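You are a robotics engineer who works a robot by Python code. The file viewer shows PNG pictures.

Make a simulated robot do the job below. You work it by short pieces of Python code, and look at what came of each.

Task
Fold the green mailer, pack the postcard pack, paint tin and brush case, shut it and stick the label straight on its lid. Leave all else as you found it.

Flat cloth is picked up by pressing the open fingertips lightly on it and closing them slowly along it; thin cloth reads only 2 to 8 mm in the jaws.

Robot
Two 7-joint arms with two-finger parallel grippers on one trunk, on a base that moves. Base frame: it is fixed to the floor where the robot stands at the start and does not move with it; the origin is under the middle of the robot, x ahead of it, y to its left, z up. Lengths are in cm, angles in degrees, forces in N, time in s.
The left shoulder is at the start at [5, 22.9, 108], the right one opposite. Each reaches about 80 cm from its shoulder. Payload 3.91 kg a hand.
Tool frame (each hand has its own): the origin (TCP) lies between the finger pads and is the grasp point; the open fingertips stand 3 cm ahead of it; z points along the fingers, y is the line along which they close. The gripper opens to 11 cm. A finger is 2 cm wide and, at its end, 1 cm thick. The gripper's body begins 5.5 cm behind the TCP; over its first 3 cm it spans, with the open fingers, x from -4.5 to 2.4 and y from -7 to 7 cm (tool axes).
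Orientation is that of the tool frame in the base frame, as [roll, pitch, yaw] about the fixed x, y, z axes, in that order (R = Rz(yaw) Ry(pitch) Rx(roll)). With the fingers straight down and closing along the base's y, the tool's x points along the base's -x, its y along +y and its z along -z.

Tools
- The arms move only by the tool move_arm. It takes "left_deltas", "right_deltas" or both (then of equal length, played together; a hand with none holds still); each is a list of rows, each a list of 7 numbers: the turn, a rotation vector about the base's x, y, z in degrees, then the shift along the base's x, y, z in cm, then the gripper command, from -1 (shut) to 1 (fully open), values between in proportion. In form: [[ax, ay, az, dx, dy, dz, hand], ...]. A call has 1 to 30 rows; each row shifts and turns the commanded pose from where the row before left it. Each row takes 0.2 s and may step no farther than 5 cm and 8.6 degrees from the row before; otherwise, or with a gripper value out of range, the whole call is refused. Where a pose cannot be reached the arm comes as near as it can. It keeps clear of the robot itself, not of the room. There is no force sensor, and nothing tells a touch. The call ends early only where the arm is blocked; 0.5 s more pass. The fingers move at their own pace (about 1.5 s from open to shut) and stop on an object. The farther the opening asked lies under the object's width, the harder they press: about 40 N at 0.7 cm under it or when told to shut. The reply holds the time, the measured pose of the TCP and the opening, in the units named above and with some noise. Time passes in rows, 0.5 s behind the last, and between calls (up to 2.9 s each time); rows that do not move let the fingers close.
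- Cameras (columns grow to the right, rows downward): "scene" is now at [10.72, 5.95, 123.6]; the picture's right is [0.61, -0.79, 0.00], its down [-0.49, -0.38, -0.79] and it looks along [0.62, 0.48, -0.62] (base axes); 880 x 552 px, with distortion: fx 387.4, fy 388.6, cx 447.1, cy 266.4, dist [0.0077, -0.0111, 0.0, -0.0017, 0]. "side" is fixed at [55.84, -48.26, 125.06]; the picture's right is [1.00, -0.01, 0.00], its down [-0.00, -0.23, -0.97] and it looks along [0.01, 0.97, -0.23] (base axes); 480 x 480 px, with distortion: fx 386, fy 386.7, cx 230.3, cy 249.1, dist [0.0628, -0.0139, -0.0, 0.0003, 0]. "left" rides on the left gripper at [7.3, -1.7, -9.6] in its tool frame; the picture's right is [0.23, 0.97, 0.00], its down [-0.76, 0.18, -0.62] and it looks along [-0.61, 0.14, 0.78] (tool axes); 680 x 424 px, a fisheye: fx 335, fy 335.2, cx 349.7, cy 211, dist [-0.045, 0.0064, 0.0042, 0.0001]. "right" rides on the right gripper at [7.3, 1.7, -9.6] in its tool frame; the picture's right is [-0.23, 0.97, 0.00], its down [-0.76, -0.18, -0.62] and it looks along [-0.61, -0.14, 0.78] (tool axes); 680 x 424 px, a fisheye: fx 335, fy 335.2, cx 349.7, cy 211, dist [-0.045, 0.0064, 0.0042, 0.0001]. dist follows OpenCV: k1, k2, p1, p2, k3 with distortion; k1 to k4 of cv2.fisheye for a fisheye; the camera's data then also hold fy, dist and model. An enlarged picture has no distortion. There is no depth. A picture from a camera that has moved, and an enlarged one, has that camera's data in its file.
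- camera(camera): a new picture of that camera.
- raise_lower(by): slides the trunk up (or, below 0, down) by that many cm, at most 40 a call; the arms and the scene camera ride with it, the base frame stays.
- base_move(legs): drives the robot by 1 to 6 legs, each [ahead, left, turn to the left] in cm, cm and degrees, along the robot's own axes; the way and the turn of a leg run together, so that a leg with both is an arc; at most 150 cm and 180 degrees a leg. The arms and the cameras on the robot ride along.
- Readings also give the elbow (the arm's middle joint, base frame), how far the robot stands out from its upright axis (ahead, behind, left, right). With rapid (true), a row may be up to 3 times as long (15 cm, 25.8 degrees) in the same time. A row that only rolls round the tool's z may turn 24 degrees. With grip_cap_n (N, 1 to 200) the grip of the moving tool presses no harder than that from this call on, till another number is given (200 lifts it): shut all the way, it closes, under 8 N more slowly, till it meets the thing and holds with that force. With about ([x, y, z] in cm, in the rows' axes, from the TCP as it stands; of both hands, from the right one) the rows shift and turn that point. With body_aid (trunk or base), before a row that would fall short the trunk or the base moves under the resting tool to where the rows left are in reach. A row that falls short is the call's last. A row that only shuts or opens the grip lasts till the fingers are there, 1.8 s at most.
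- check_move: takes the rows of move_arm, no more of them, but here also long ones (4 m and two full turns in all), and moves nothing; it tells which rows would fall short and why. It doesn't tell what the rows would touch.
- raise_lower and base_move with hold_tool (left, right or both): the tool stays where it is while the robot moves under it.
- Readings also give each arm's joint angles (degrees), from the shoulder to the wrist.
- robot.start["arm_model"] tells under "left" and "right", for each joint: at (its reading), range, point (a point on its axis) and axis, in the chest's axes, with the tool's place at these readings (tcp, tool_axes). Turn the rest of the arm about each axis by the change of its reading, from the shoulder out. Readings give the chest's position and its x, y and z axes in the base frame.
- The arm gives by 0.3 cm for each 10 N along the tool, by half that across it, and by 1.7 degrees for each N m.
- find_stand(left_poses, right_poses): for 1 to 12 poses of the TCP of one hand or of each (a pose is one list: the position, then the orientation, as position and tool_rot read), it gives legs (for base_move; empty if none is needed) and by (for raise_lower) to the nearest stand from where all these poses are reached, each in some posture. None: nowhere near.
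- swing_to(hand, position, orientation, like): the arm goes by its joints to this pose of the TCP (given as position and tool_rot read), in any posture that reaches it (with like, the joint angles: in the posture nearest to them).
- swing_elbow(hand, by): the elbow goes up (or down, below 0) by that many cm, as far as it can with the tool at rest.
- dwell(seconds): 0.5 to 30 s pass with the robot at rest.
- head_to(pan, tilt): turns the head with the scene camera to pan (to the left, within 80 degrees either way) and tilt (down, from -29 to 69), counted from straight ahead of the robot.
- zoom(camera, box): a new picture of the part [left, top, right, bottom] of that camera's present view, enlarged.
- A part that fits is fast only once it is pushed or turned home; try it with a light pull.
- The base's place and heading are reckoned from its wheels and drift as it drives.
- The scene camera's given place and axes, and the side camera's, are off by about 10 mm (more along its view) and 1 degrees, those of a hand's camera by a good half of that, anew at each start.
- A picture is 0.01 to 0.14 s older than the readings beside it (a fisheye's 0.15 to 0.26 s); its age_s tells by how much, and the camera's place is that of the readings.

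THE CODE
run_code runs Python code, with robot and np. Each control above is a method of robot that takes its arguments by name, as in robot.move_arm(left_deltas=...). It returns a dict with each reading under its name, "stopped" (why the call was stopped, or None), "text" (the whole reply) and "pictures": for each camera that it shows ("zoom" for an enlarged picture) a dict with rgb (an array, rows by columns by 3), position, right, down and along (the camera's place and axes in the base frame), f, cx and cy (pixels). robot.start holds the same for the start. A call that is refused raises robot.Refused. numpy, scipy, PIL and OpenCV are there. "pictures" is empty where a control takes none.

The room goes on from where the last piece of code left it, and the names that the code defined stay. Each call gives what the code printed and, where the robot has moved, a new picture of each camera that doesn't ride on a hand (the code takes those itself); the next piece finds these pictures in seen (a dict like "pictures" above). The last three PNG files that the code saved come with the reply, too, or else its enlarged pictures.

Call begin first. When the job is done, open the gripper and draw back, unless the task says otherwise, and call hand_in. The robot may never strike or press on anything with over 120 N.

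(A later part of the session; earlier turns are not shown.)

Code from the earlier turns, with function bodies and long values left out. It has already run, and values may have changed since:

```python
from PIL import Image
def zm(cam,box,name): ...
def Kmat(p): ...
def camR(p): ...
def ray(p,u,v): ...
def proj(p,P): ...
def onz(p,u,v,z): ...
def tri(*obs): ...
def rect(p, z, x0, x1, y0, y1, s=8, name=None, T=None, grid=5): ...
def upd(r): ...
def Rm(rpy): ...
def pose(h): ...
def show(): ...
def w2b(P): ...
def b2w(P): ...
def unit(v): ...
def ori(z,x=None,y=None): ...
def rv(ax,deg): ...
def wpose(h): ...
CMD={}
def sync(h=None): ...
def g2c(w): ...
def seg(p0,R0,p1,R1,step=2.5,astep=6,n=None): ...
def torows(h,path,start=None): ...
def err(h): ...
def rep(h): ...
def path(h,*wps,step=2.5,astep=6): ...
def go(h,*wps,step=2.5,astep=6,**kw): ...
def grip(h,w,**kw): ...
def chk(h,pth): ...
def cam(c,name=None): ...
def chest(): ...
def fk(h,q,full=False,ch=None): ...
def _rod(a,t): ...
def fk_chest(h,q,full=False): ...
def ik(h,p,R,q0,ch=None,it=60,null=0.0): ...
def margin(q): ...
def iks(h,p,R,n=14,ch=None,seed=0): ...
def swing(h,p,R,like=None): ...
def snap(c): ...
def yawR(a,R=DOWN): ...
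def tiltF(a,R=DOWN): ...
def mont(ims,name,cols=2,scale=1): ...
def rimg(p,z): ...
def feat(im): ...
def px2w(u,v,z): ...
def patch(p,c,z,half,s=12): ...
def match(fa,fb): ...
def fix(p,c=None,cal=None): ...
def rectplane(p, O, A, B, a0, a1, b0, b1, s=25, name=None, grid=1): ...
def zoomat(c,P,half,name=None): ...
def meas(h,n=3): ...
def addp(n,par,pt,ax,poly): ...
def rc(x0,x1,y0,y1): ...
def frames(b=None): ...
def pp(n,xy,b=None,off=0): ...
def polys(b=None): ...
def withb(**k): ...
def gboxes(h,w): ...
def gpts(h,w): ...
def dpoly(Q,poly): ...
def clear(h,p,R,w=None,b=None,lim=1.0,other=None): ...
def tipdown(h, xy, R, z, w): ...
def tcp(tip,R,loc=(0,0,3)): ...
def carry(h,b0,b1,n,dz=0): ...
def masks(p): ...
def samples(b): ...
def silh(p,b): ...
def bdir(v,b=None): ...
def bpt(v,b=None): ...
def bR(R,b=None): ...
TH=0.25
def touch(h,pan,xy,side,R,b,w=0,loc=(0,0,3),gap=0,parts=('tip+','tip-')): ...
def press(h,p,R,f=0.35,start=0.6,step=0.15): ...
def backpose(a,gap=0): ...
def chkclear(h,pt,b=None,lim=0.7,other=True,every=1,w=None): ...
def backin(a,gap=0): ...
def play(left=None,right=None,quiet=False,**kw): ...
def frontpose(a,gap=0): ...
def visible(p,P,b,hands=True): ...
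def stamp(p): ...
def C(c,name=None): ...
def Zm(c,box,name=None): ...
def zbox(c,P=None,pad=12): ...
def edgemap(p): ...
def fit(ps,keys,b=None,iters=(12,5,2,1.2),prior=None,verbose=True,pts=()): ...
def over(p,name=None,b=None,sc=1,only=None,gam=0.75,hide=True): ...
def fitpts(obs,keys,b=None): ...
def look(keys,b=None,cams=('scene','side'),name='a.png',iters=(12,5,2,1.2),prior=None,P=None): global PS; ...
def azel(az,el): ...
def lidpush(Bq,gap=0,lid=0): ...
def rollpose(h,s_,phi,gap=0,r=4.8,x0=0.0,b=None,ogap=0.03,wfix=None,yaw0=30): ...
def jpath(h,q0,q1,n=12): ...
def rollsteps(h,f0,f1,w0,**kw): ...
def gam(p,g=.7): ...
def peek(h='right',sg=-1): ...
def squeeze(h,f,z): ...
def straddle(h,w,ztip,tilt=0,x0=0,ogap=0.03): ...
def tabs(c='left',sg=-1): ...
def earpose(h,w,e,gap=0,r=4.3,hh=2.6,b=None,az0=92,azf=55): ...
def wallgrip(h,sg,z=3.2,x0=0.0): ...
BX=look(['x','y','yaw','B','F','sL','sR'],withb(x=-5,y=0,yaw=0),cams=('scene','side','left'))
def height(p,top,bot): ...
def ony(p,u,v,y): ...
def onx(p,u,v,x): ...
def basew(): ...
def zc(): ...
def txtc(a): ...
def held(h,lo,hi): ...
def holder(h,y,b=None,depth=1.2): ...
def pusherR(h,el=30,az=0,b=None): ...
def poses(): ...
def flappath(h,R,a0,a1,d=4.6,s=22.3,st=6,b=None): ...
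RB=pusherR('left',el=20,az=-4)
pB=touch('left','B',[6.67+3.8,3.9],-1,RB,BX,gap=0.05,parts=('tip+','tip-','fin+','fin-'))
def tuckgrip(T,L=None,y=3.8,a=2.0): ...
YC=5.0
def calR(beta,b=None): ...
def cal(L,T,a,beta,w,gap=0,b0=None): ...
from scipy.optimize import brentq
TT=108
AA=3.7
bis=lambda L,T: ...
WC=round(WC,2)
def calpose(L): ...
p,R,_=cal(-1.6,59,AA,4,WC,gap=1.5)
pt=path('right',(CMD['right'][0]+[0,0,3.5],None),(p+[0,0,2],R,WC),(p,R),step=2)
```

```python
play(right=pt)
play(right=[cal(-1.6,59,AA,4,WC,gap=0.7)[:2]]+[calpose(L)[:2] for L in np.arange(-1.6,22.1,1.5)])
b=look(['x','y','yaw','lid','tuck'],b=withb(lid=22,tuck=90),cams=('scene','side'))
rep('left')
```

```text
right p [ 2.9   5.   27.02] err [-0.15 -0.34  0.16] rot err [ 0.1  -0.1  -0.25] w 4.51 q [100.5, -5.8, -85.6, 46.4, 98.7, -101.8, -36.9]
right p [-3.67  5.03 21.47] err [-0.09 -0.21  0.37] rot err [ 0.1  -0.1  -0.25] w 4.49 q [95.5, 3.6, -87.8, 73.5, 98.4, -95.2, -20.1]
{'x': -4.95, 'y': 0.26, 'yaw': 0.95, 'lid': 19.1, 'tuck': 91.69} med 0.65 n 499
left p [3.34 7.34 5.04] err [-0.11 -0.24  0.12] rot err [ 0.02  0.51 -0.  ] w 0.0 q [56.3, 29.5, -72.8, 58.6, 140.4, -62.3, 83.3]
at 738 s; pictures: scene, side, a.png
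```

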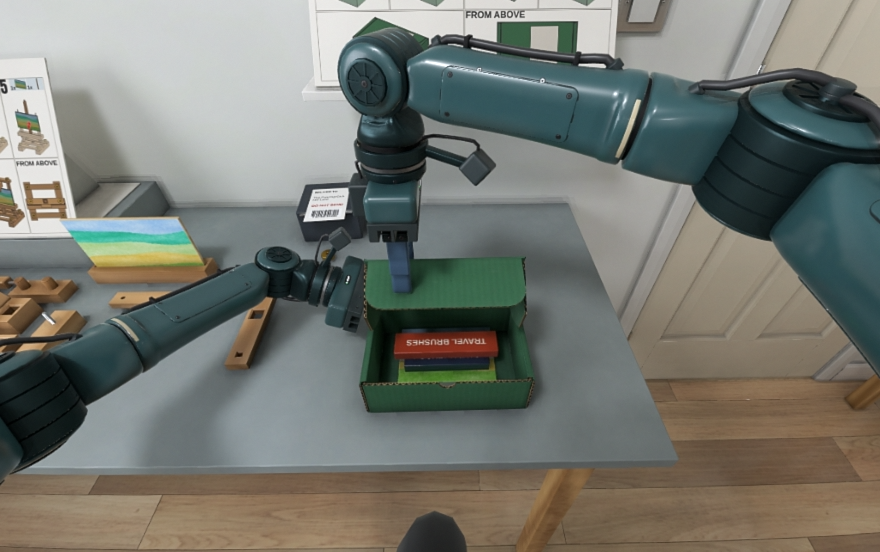

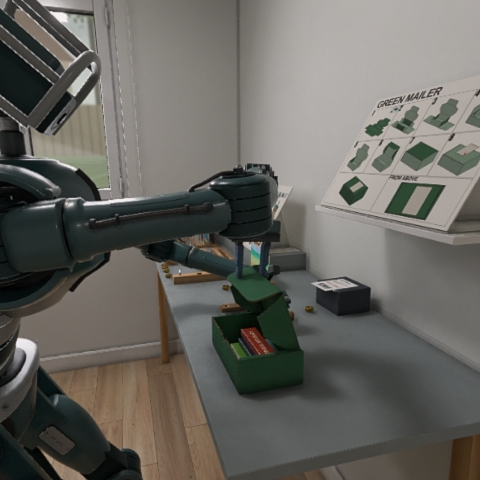

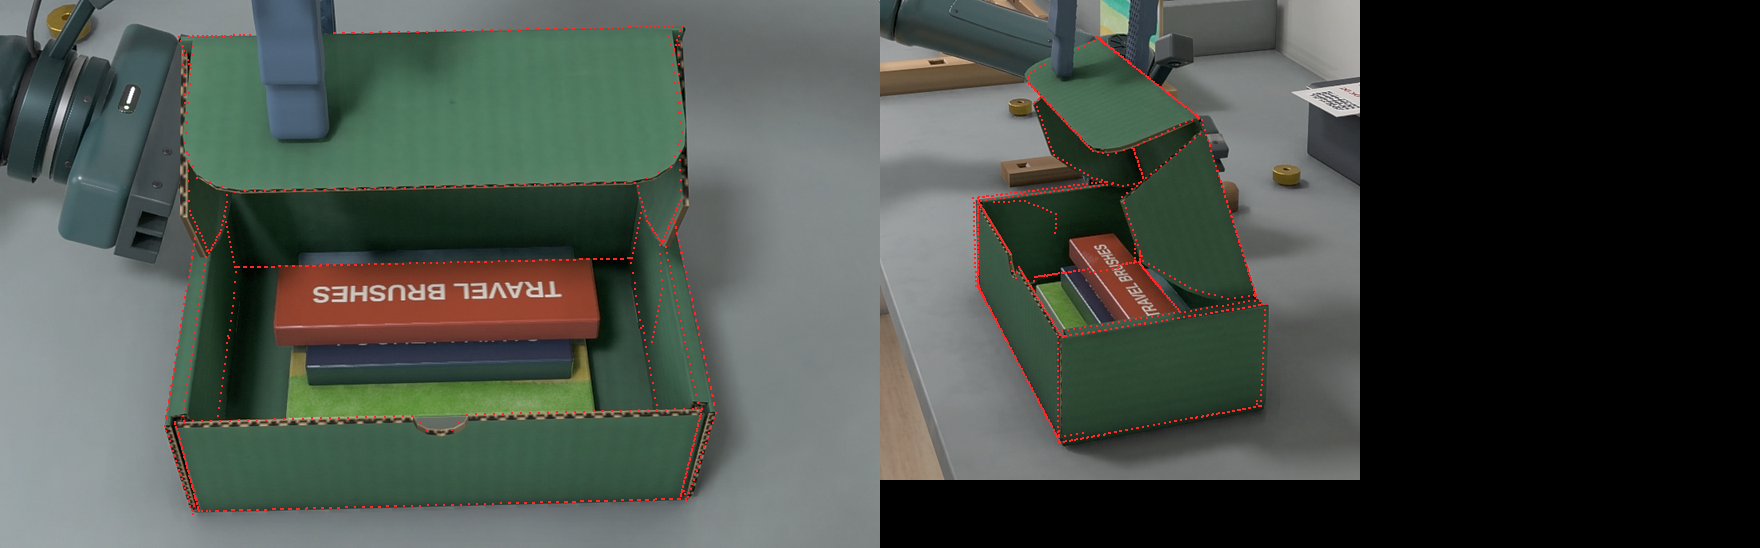

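```python
play(right=[calpose(L)[:2] for L in np.arange(23,35.1,1.5)])
b=look(['x','y','yaw','lid','tuck','fL','fR'],b=withb(lid=34,tuck=106),cams=('scene','side'))
z1=zoomat('scene',bpt([2,9.8,7.5]),45); z2=zoomat('scene',bpt([2,-9.8,7.5]),45)
mont([gam(z1),gam(z2)],'b.png',scale=0.85)
rep('left')
```

```text
right p [-5.62  5.18 18.44] err [-0.21 -0.03  0.35] rot err [ 0.4  -0.13  0.05] w 4.57 q [93.5, 5.7, -90.5, 81.3, 95.5, -90.5, -15.1]
{'x': -4.95, 'y': -0.01, 'yaw': 0.93, 'lid': 33.4, 'tuck': 102.1, 'fL': 89.48, 'fR': 91.96} med 0.65 n 379
left p [3.37 7.37 5.01] err [-0.09 -0.21  0.09] rot err [0.02 0.48 0.09] w 0.0 q [56.3, 29.5, -72.8, 58.5, 140.4, -62.4, 83.2]
at 740 s; pictures: scene, side, a.png, b.png
```

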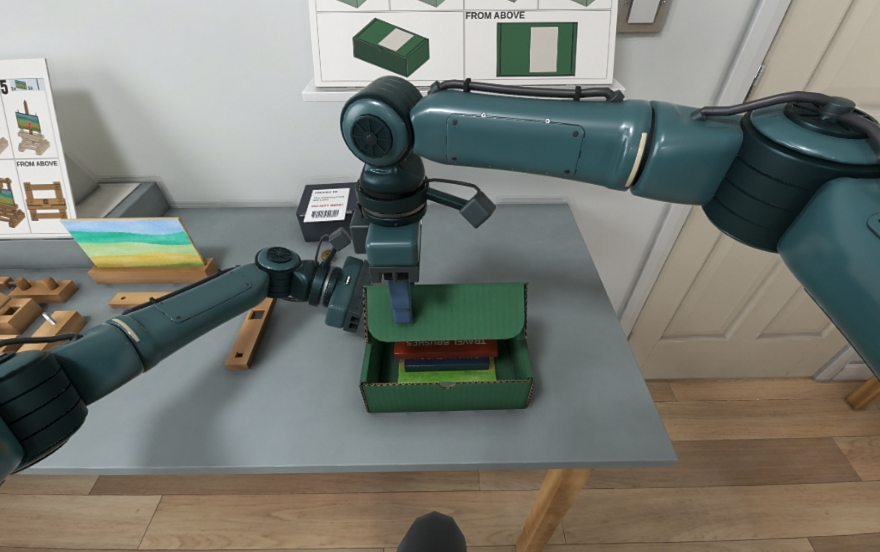

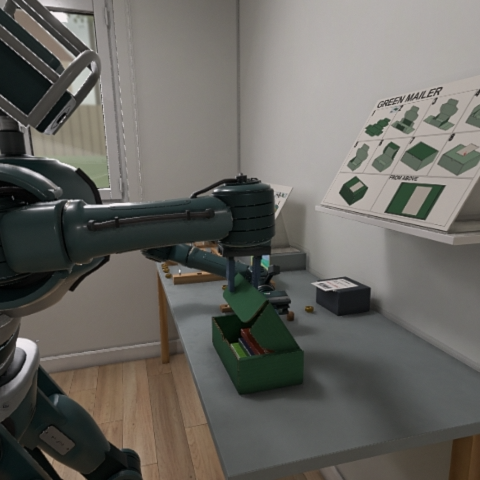

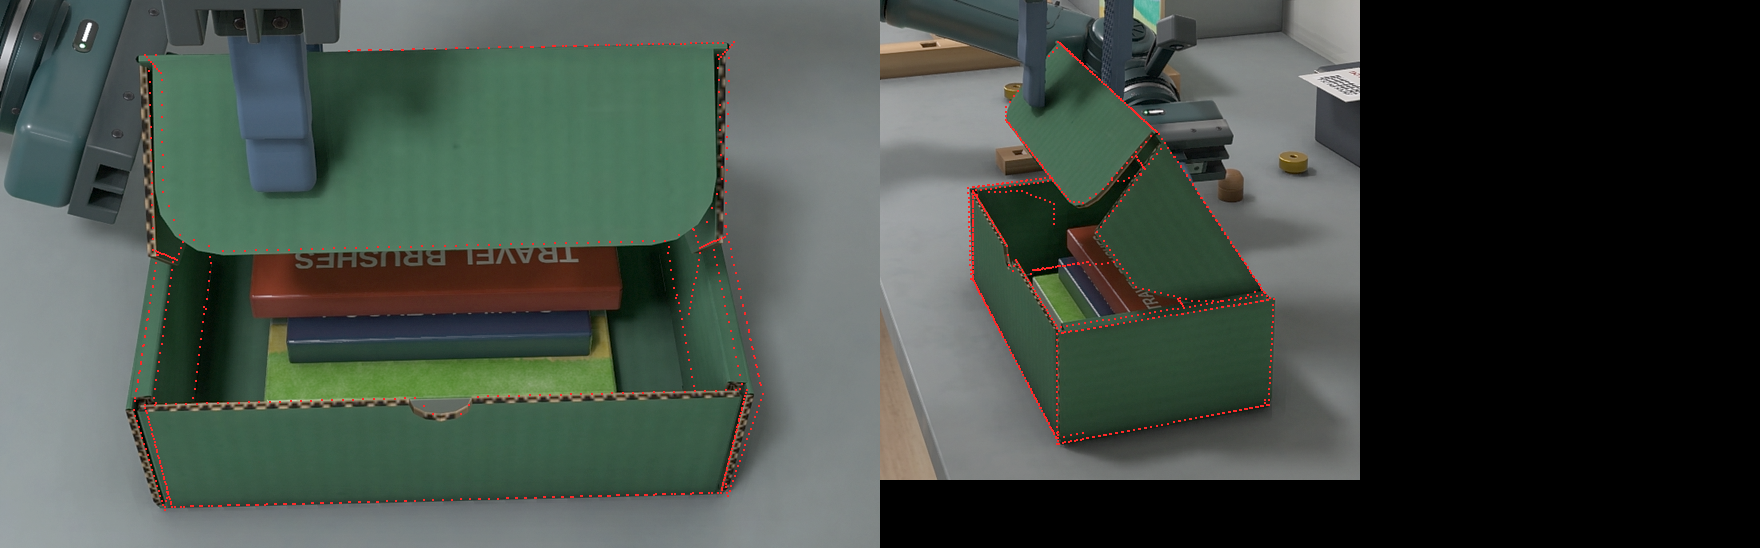

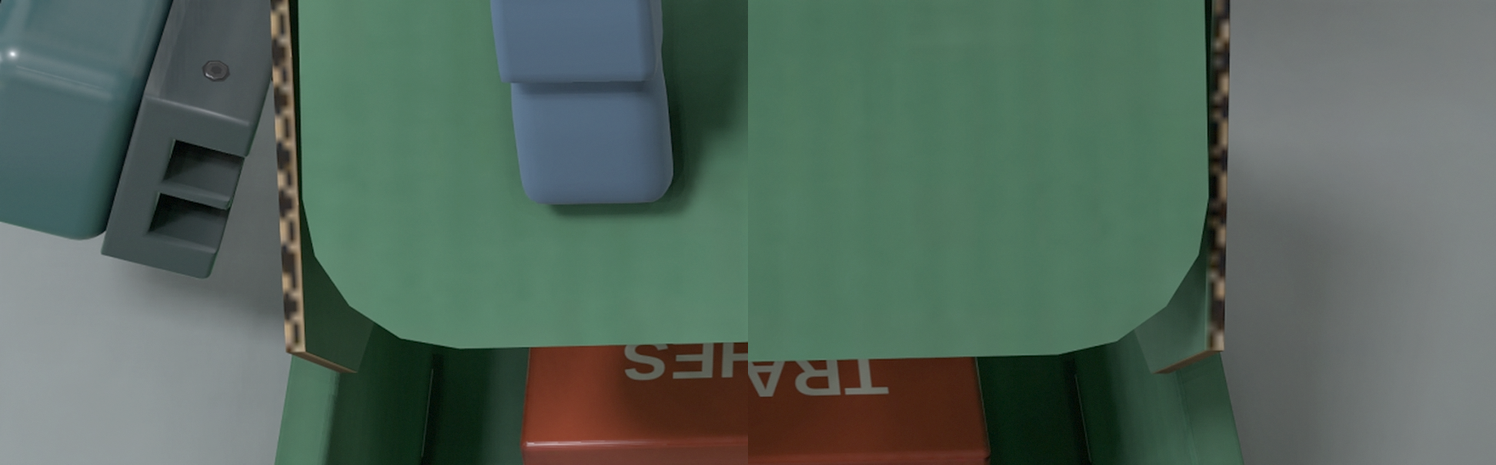

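```python
play(right=[calpose(L)[:2] for L in np.arange(36.5,53.1,1.5)])
b=look(['x','yaw','lid','tuck'],b=withb(lid=51,tuck=103,y=0.0),cams=('side',),name='a.png')
b2=look(['x','y','yaw','lid','tuck'],b=b,cams=('scene','right'),name='b.png')
def tipgap(b):
    tip=pp('tuck',[33.27,0],b,off=-0.125); ft=pp('F',[-13.77,0],b,off=0.125); H=pp('lid',[13.72,0],b)
    return np.round([np.linalg.norm(ft-H)-np.linalg.norm(tip-H),tip[0]-ft[0],tip[2]-ft[2]],2)
print(tipgap(b),tipgap(b2)); rep('left')
```

```text
right p [-8.6   5.08 15.83] err [-0.17 -0.09  0.52] rot err [0.2  0.17 0.25] w 4.57 q [94.7, 8.1, -97.6, 101.2, 77.4, -82.8, 3.7]
{'x': -4.88, 'yaw': 0.64, 'lid': 52.16, 'tuck': 76.48} med 0.62 n 208
{'x': -4.96, 'y': 0.27, 'yaw': 0.91, 'lid': 51.19, 'tuck': 97.15} med 0.68 n 234
[-2.78 -2.17  4.3 ] [-0.75 -0.43  2.93]
left p [3.36 7.36 5.  ] err [-0.1  -0.22  0.08] rot err [0.02 0.48 0.09] w 0.0 q [56.0, 29.2, -72.8, 57.9, 140.5, -62.5, 82.7]
at 743 s; pictures: scene, side, a.png, b.png
```

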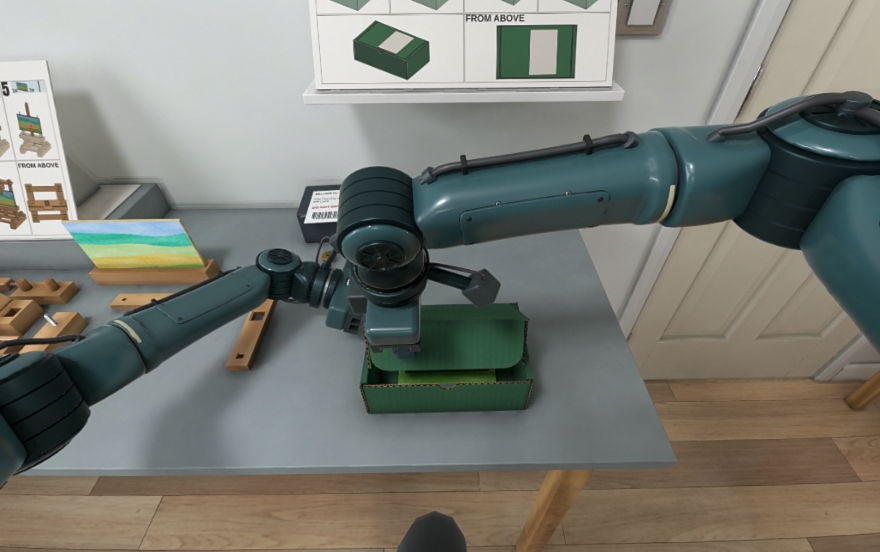

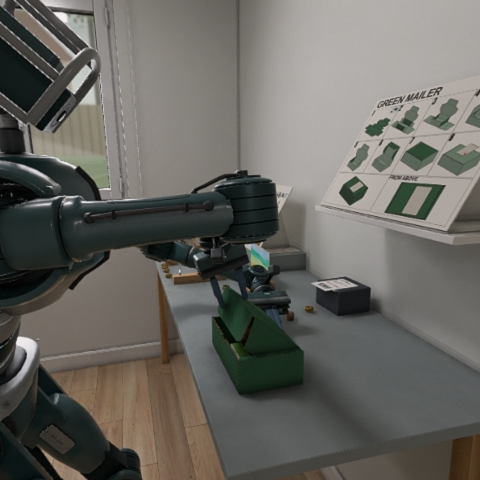

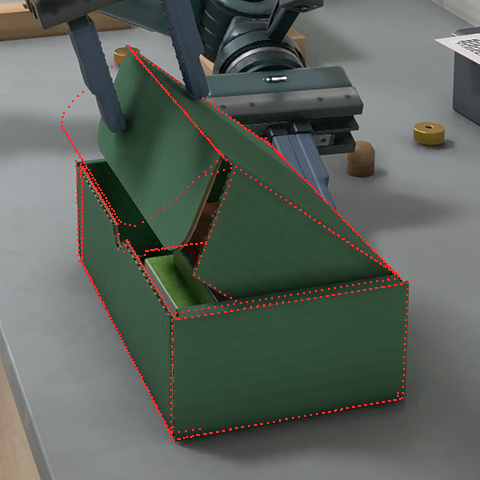

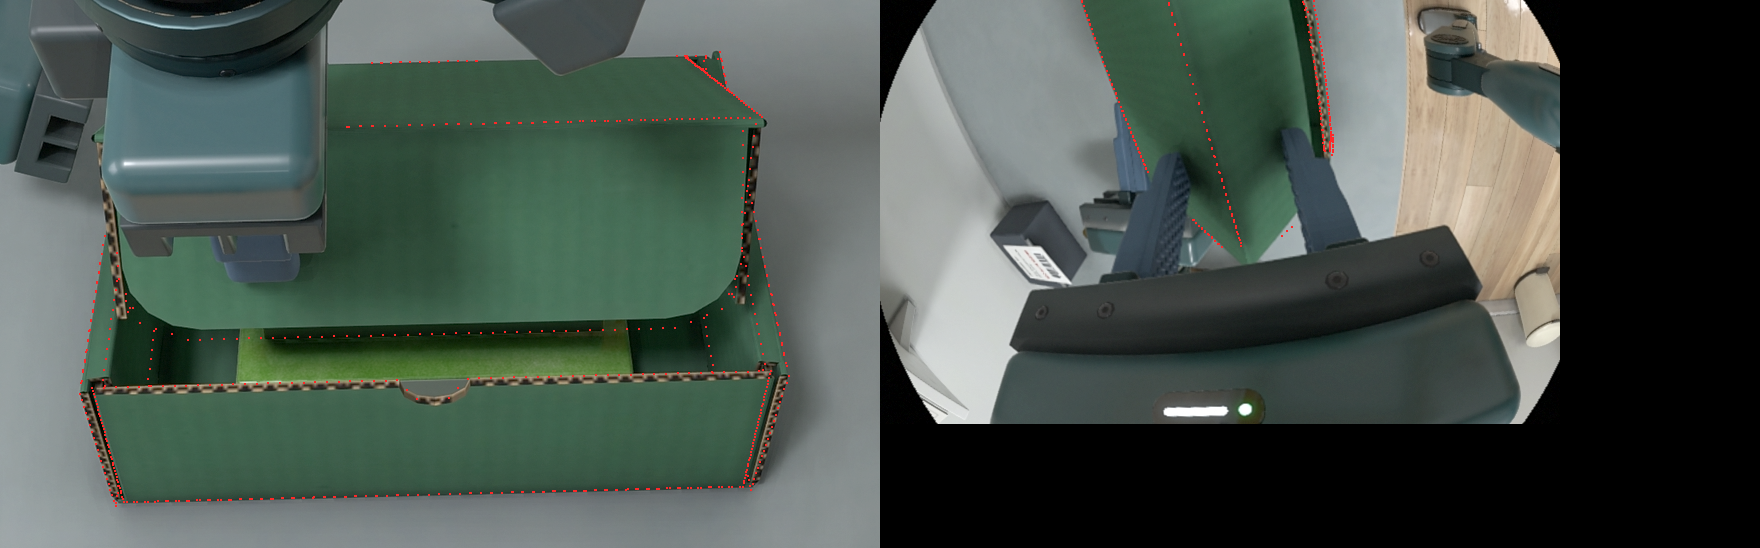

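```python
bb=dict(b2); bb.update(tuck=103,lid=51.5)
bs=dict(bb); bs.update(x=-4.88,y=0.0,yaw=0.64,lid=52.1)
zs=zoomat('side',bpt([-5,-6,10.5]),40); zf=zoomat('scene',bpt([-6,-6,9]),55)
mont([over(zs,b=bs,sc=1.5,only=['tuck','F']),Image.fromarray(gam(zs)).resize((720,720))],'a.png')
over(zf,'b.png',b=bb,only=['tuck','F','lid'])
print(tipgap(bs),tipgap(bb))
```

```text
[-0.12  0.1   2.39] [-0.12  0.13  2.52]
at 743 s; pictures: a.png, b.png
```

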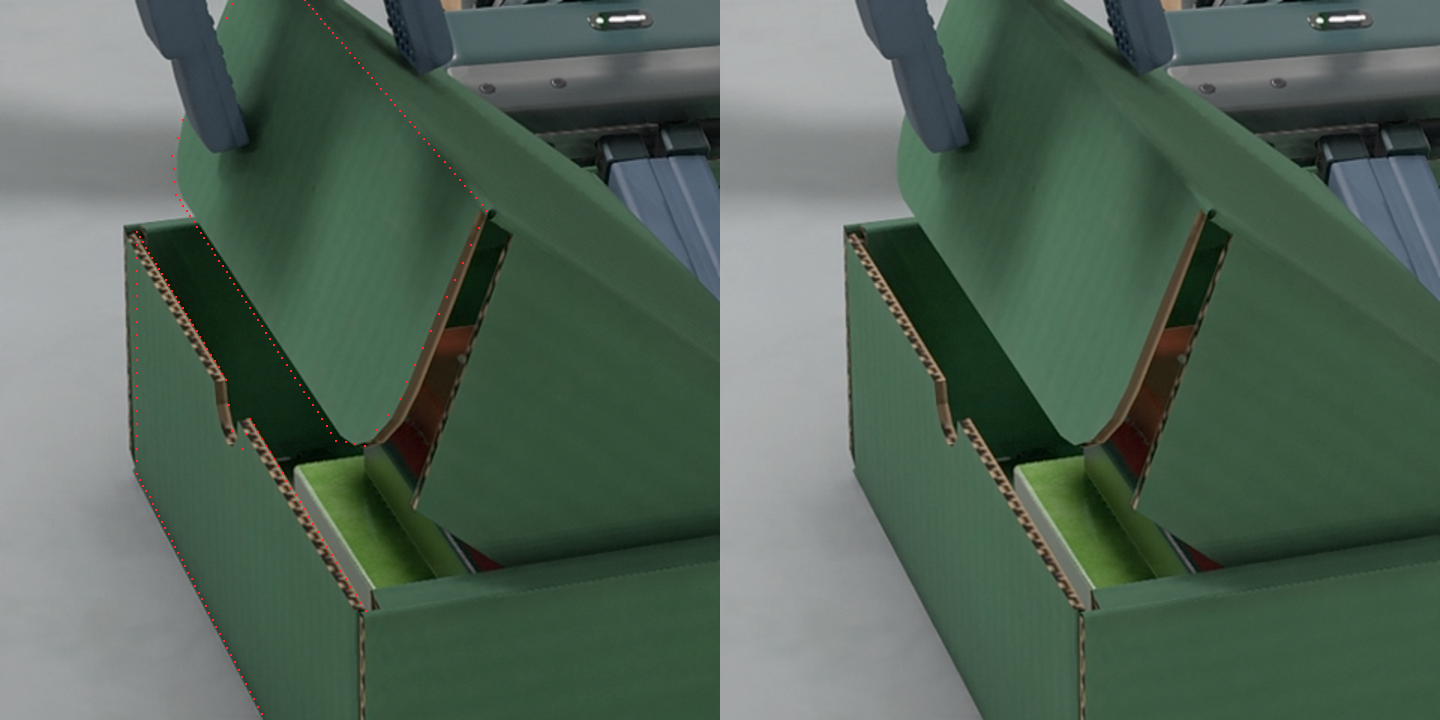

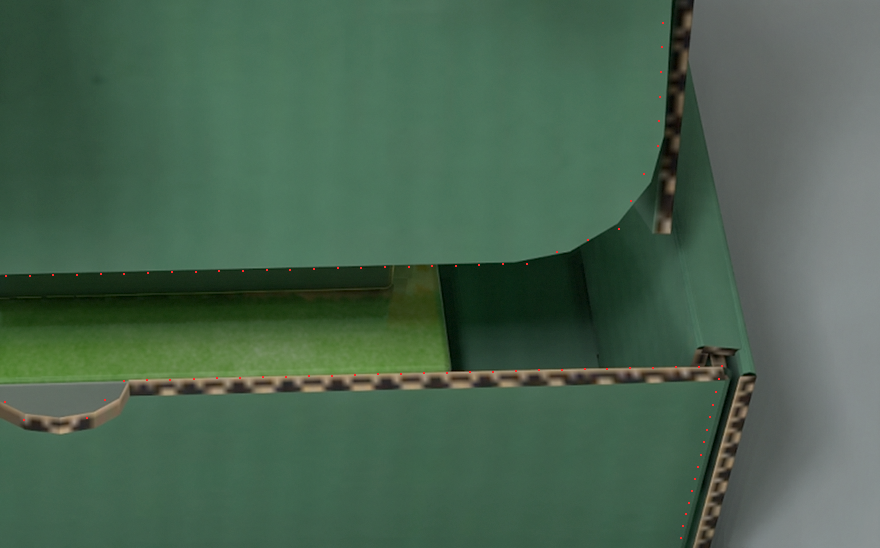

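```python
def calp2(L,ex):
    p,R=calpose(L)[:2]; d=-frames(withb(lid=L))['lid'][0][:,0]
    return p+ex*d,R
play(right=[calp2(L,ex) for L,ex in zip(np.arange(54,60.1,1.0),[0.05,0.1,0.15,0.2,0.2,0.2,0.2])])
bs.update(lid=59,tuck=107); bb.update(lid=58.5,tuck=107)
zs=zoomat('side',bpt([-6,-7,8.5]),40); zf=zoomat('scene',bpt([-6,-3,8]),75)
mont([over(zs,b=bs,sc=1.5,only=['tuck','F']),Image.fromarray(gam(zs)).resize((720,720))],'a.png')
over(zf,'b.png',b=bb,only=['tuck','F','lid'])
over(C('right'),'c.png',b=bb,sc=1.5,only=['tuck','F'])
print(tipgap(bs),tipgap(bb))
```

```text
right p [-9.35  5.17 14.3 ] err [-0.18  0.01  0.41] rot err [ 0.   -0.03 -0.05] w 4.56 q [94.4, 7.2, -101.2, 106.3, 68.5, -82.4, 11.4]
[0.32 0.34 0.65] [0.32 0.34 0.76]
at 744 s; pictures: scene, side, a.png, b.png, c.png
```

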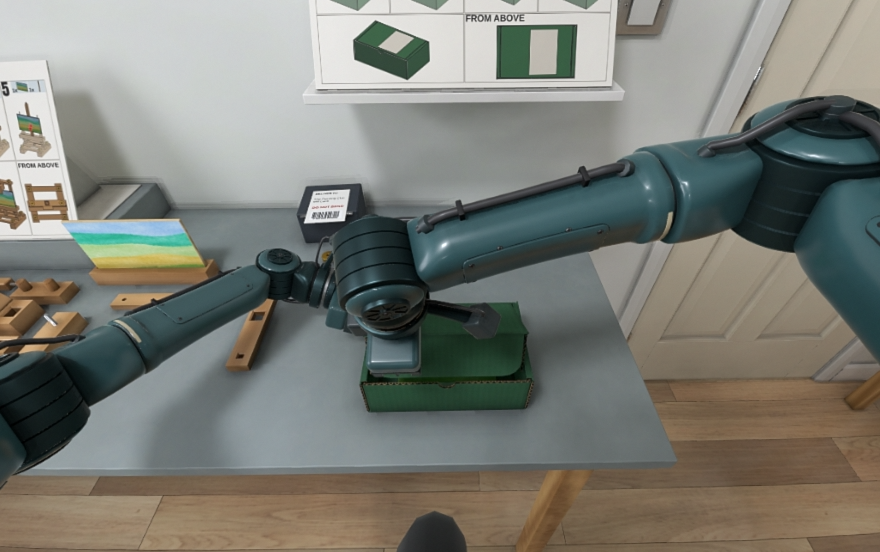

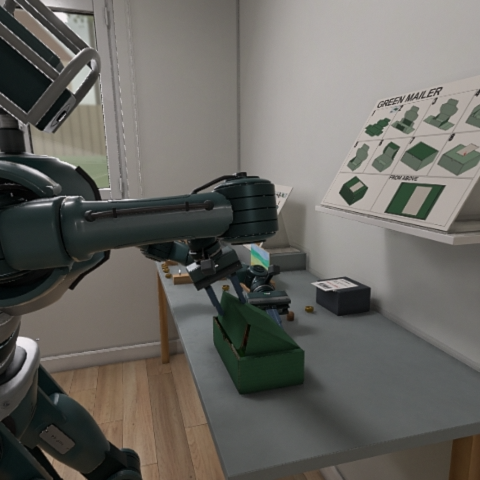

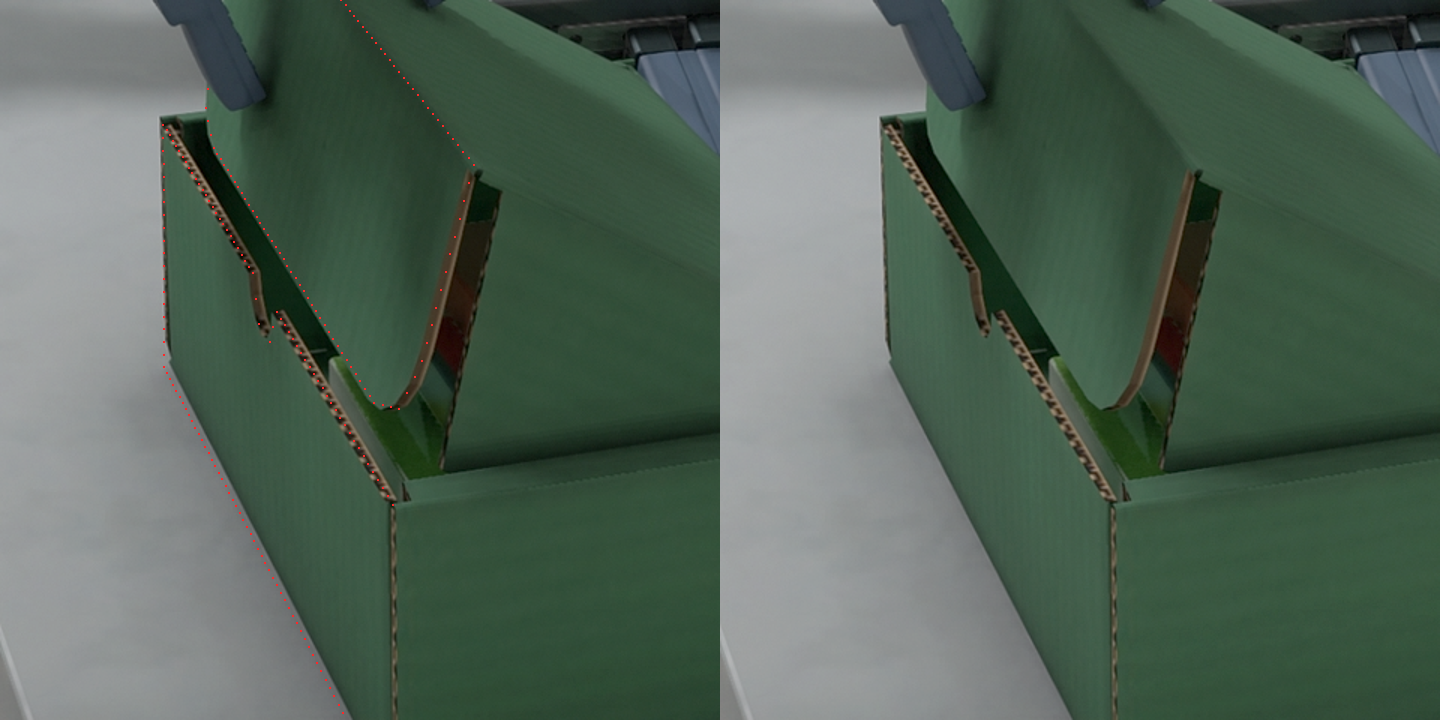

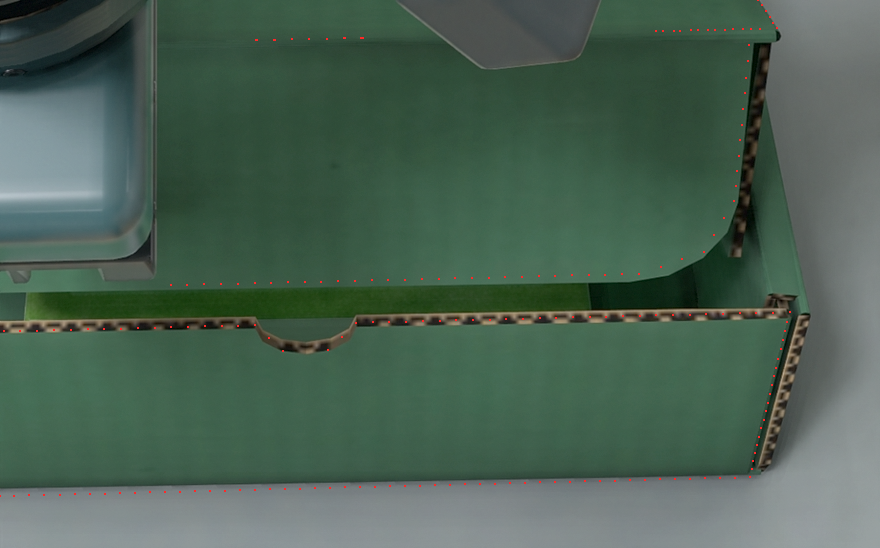

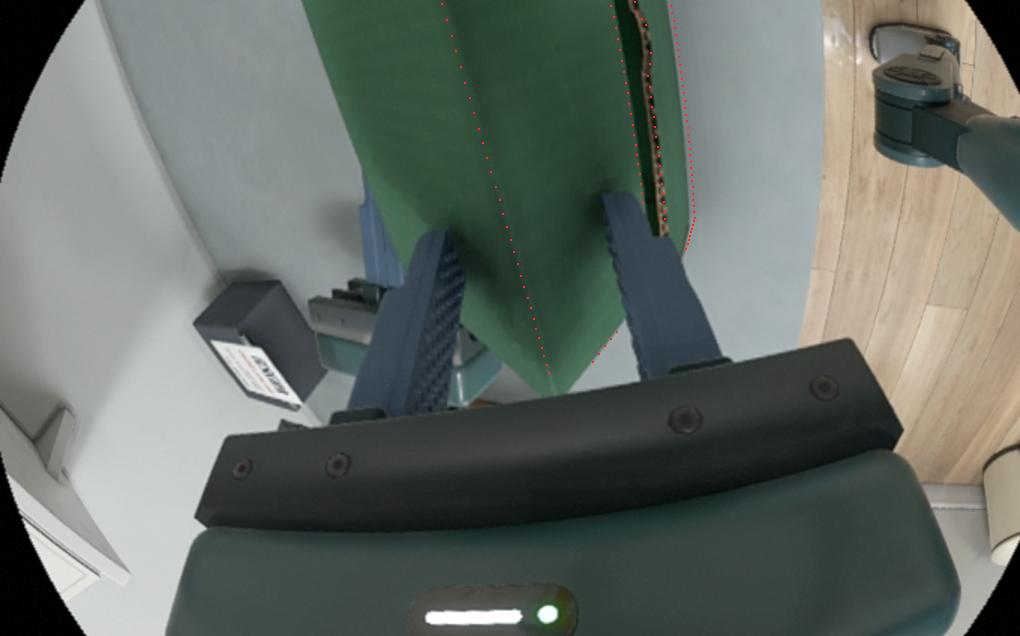

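```python
play(right=[calp2(L,0.2) for L in np.arange(61,69.1,0.8)])
bs.update(lid=68,tuck=107); bb.update(lid=68,tuck=107)
zs=zoomat('side',bpt([-4,-5,8.5]),55); zf=zoomat('scene',bpt([-6,-2,8]),95)
mont([over(zs,b=bs,sc=1.5,only=['tuck','F','lid']),Image.fromarray(gam(zs)).resize((720,720))],'a.png')
over(zf,'b.png',b=bb,only=['tuck','F','lid'])
over(C('right'),'c.png',b=bb,sc=1.5,only=['tuck','F'])
rep('left')
```

```text
right p [-10.33   5.04  12.21] err [-0.24 -0.1   0.13] rot err [ 0.2  -0.13 -0.15] w 4.56 q [93.3, 5.0, -106.3, 111.3, 56.3, -84.2, 21.7]
left p [3.39 7.37 5.01] err [-0.07 -0.21  0.09] rot err [0.02 0.48 0.09] w 0.0 q [56.1, 29.2, -72.8, 57.8, 140.5, -62.5, 82.7]
at 747 s; pictures: scene, side, a.png, b.png, c.png
```

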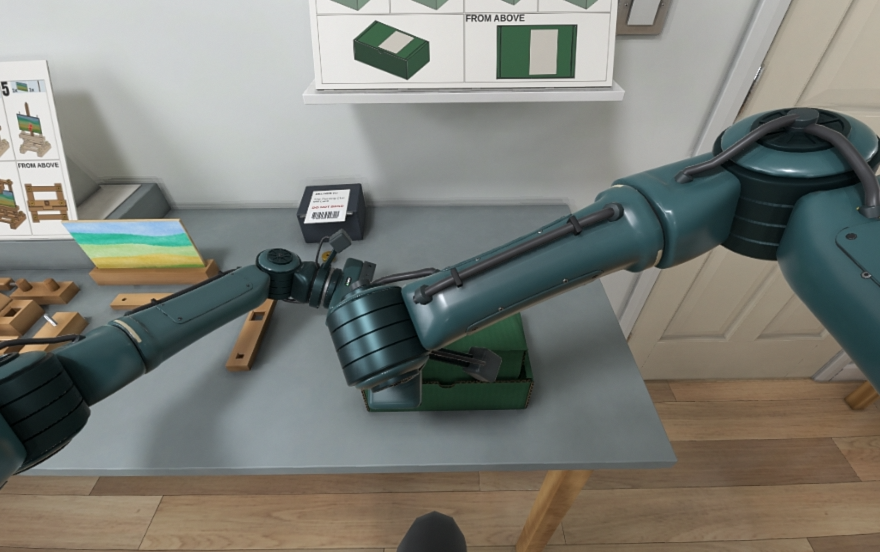

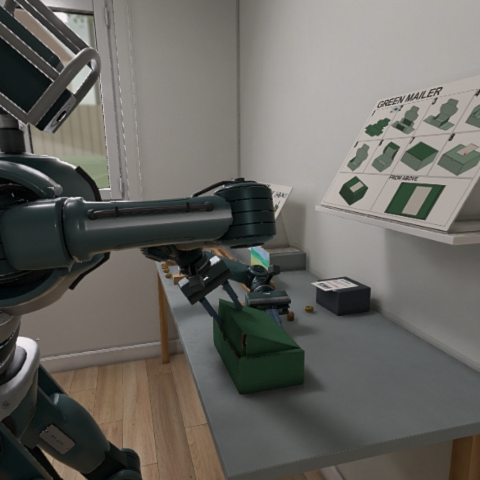

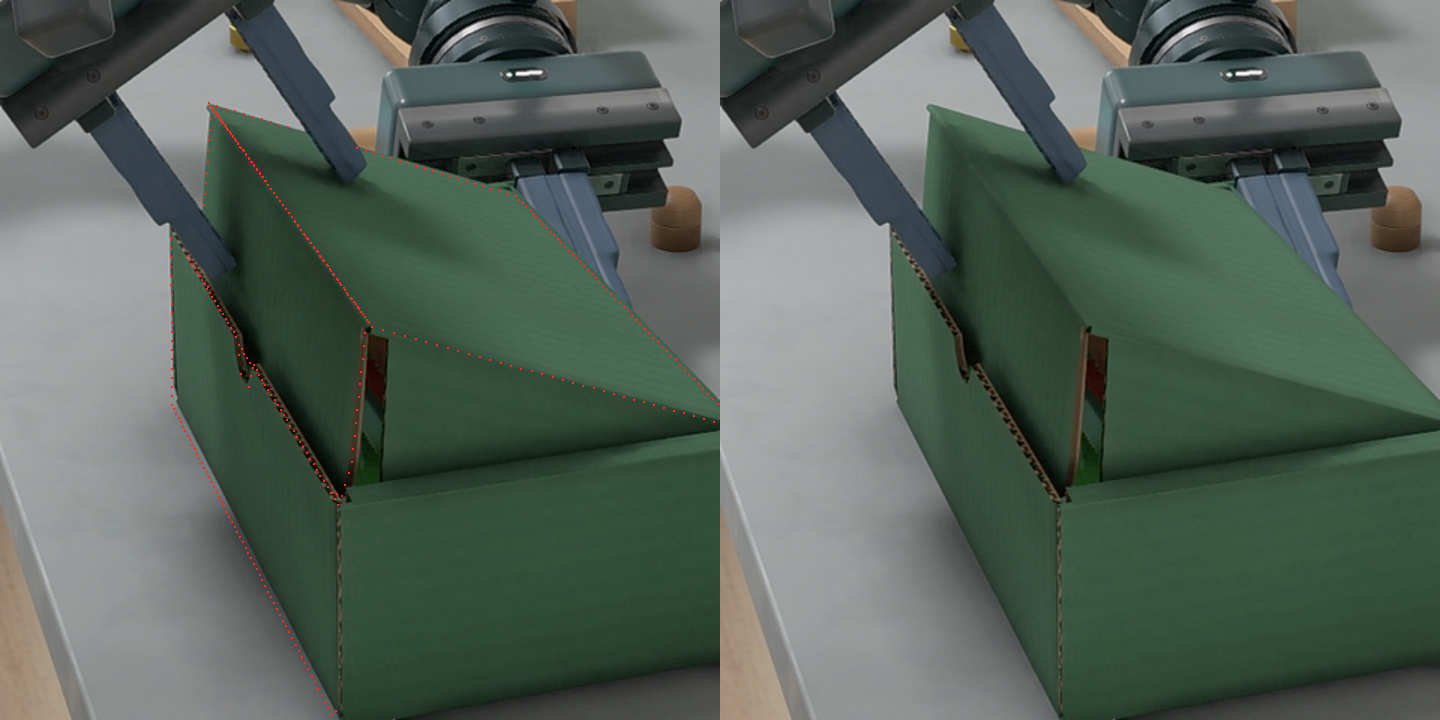

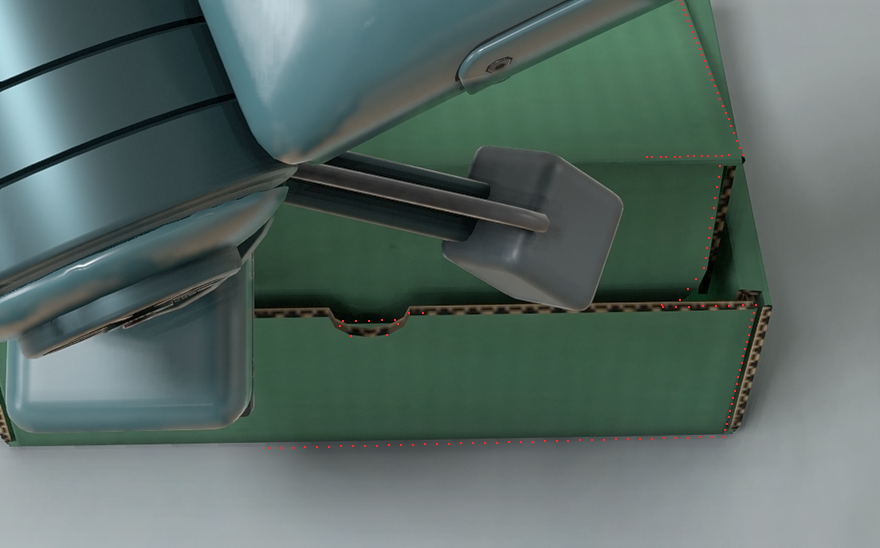

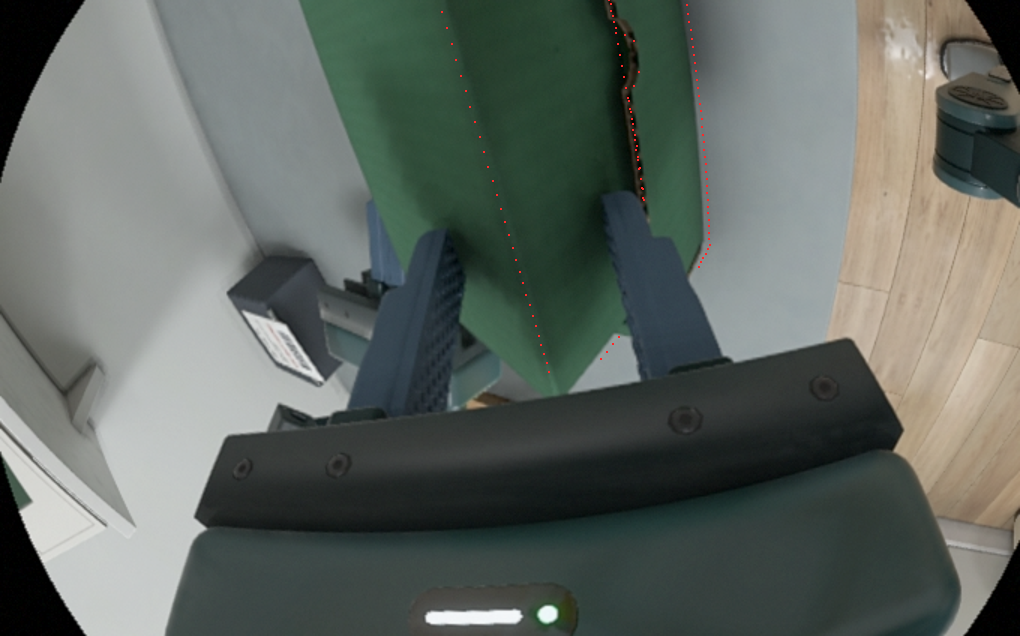

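```python
p,R=CMD['right']; q=p+R.apply([0,-WC/2,3]); be0=calpose(69)[4]
pt=[]
for be in np.linspace(be0,-3,10)[1:]:
    R=calR(be); pt.append((q-R.apply([0,-WC/2,3]),R))
play(right=pt)
pt=[]
for w in (5.3,6.0,6.7,7.4):
    pt+= [(q-R.apply([0,-w/2,3]),R,w)]*2
play(right=pt)
H=pp('lid',[13.72,YC]); axl=bdir([0,-1,0])
def lidpush(L,w=7.4):
    qq=H+rv(axl,L-69+1e-9).apply(q-H); return (qq-R.apply([0,-w/2,3]),R)
Rpush=R; qpush=q
for L in (75,80,85,91): print(L,lidpush(L)[0],clear('right',*lidpush(L),7.4,withb(lid=L,tuck=95),0.8,('left',)+CMD['left']+(0,)))
play(right=[lidpush(L) for L in np.arange(70,80.1,1.25)])
bs.update(lid=79,tuck=97)
zs=zoomat('side',bpt([-1,-4,7]),65)
bs=fit([zs],['x','lid'],bs)
mont([over(zs,b=bs,sc=1.5,only=['tuck','F','lid']),Image.fromarray(gam(zs)).resize((720,720))],'a.png')
```

```text
right p [-9.05  5.18 14.01] err [-0.05  0.02  0.4 ] rot err [0.1  0.   0.15] w 4.53 q [90.0, 7.6, -95.6, 93.3, 86.5, -84.0, -4.8]
right p [-10.34   4.98  13.83] err [ 0.08 -0.16  0.29] rot err [ 0.3  -0.3   0.05] w 7.41 q [89.8, 8.2, -95.7, 96.7, 85.8, -84.0, -2.0]
75 [-10.75   5.13  12.64] [('tip-', 'lid', -0.0)]
80 [-10.95   5.13  11.86] [('tip-', 'lid', -0.0)]
85 [-11.08   5.13  11.08] [('tip-', 'lid', -0.0)]
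91 [-11.15   5.13  10.12] [('tip-', 'lid', -0.0)]
right p [-10.77   5.12  12.13] err [ 0.18 -0.01  0.27] rot err [ 0.3  -0.3   0.05] w 7.34 q [88.2, 8.1, -97.0, 97.3, 84.0, -82.8, -1.0]
{'x': -5.07, 'lid': 77.69} med 1.69 n 158
at 753 s; pictures: scene, side, a.png
```

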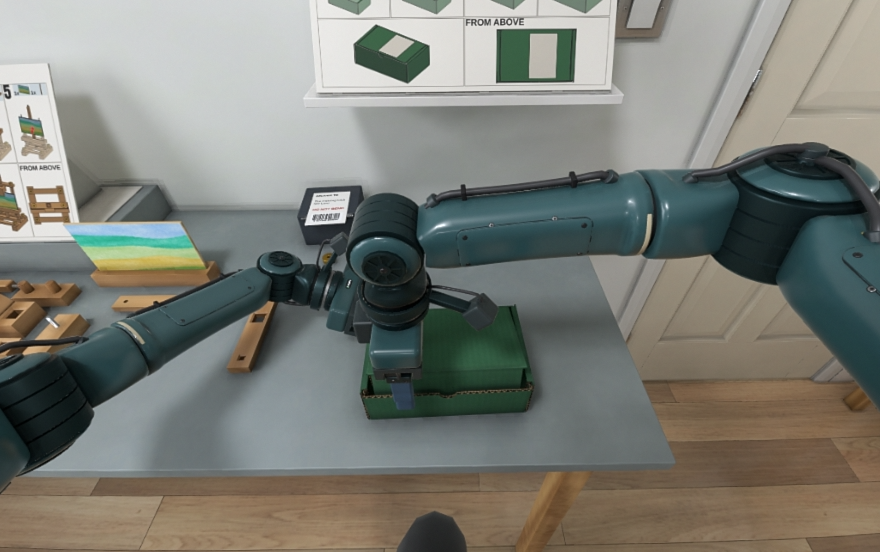

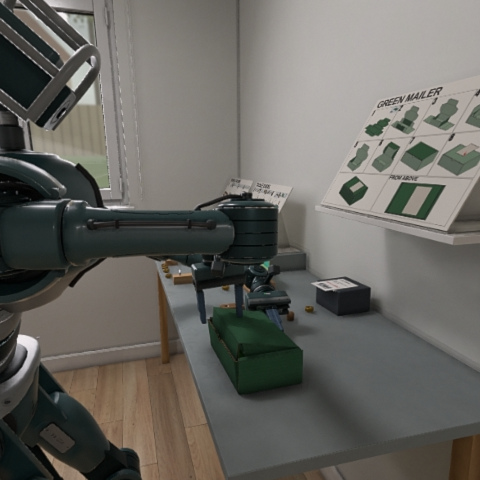

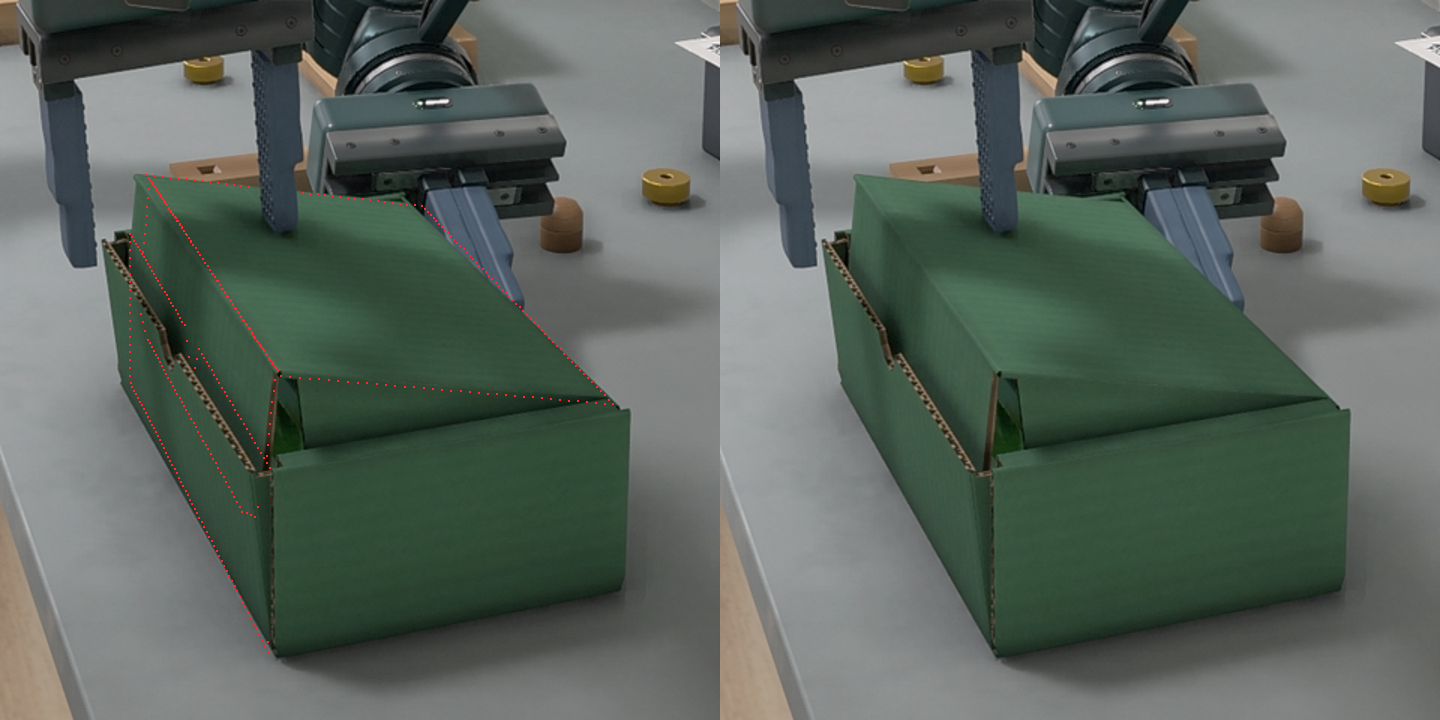

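```python
p,R=CMD['right']
tipz=(p+R.apply([0,-3.7,3]))[2]; print(tipz)
go('right',(p+[0.1,0,7.15-tipz],R),step=0.2)
bs.update(lid=90,tuck=88,F=86,yaw=2,x=-5.3)
zs=zoomat('side',bpt([-1,-4,6]),65)
bs=fit([zs],['x','y','yaw','lid','F'],bs)
mont([over(zs,b=bs,sc=1.5,only=['tuck','F','lid','sR']),Image.fromarray(gam(zs)).resize((720,720))],'a.png')
```

```text
9.061897007810405
right p [-10.95   4.93  10.19] err [-0.1  -0.2   0.24] rot err [ 0.3  -0.2   0.05] w 7.35 q [86.2, 7.9, -98.4, 96.5, 82.0, -81.3, -1.1]
{'x': -5.19, 'y': 0.02, 'yaw': 2.13, 'lid': 90.09, 'F': 83.59} med 0.24 n 174
at 755 s; pictures: scene, side, a.png
```

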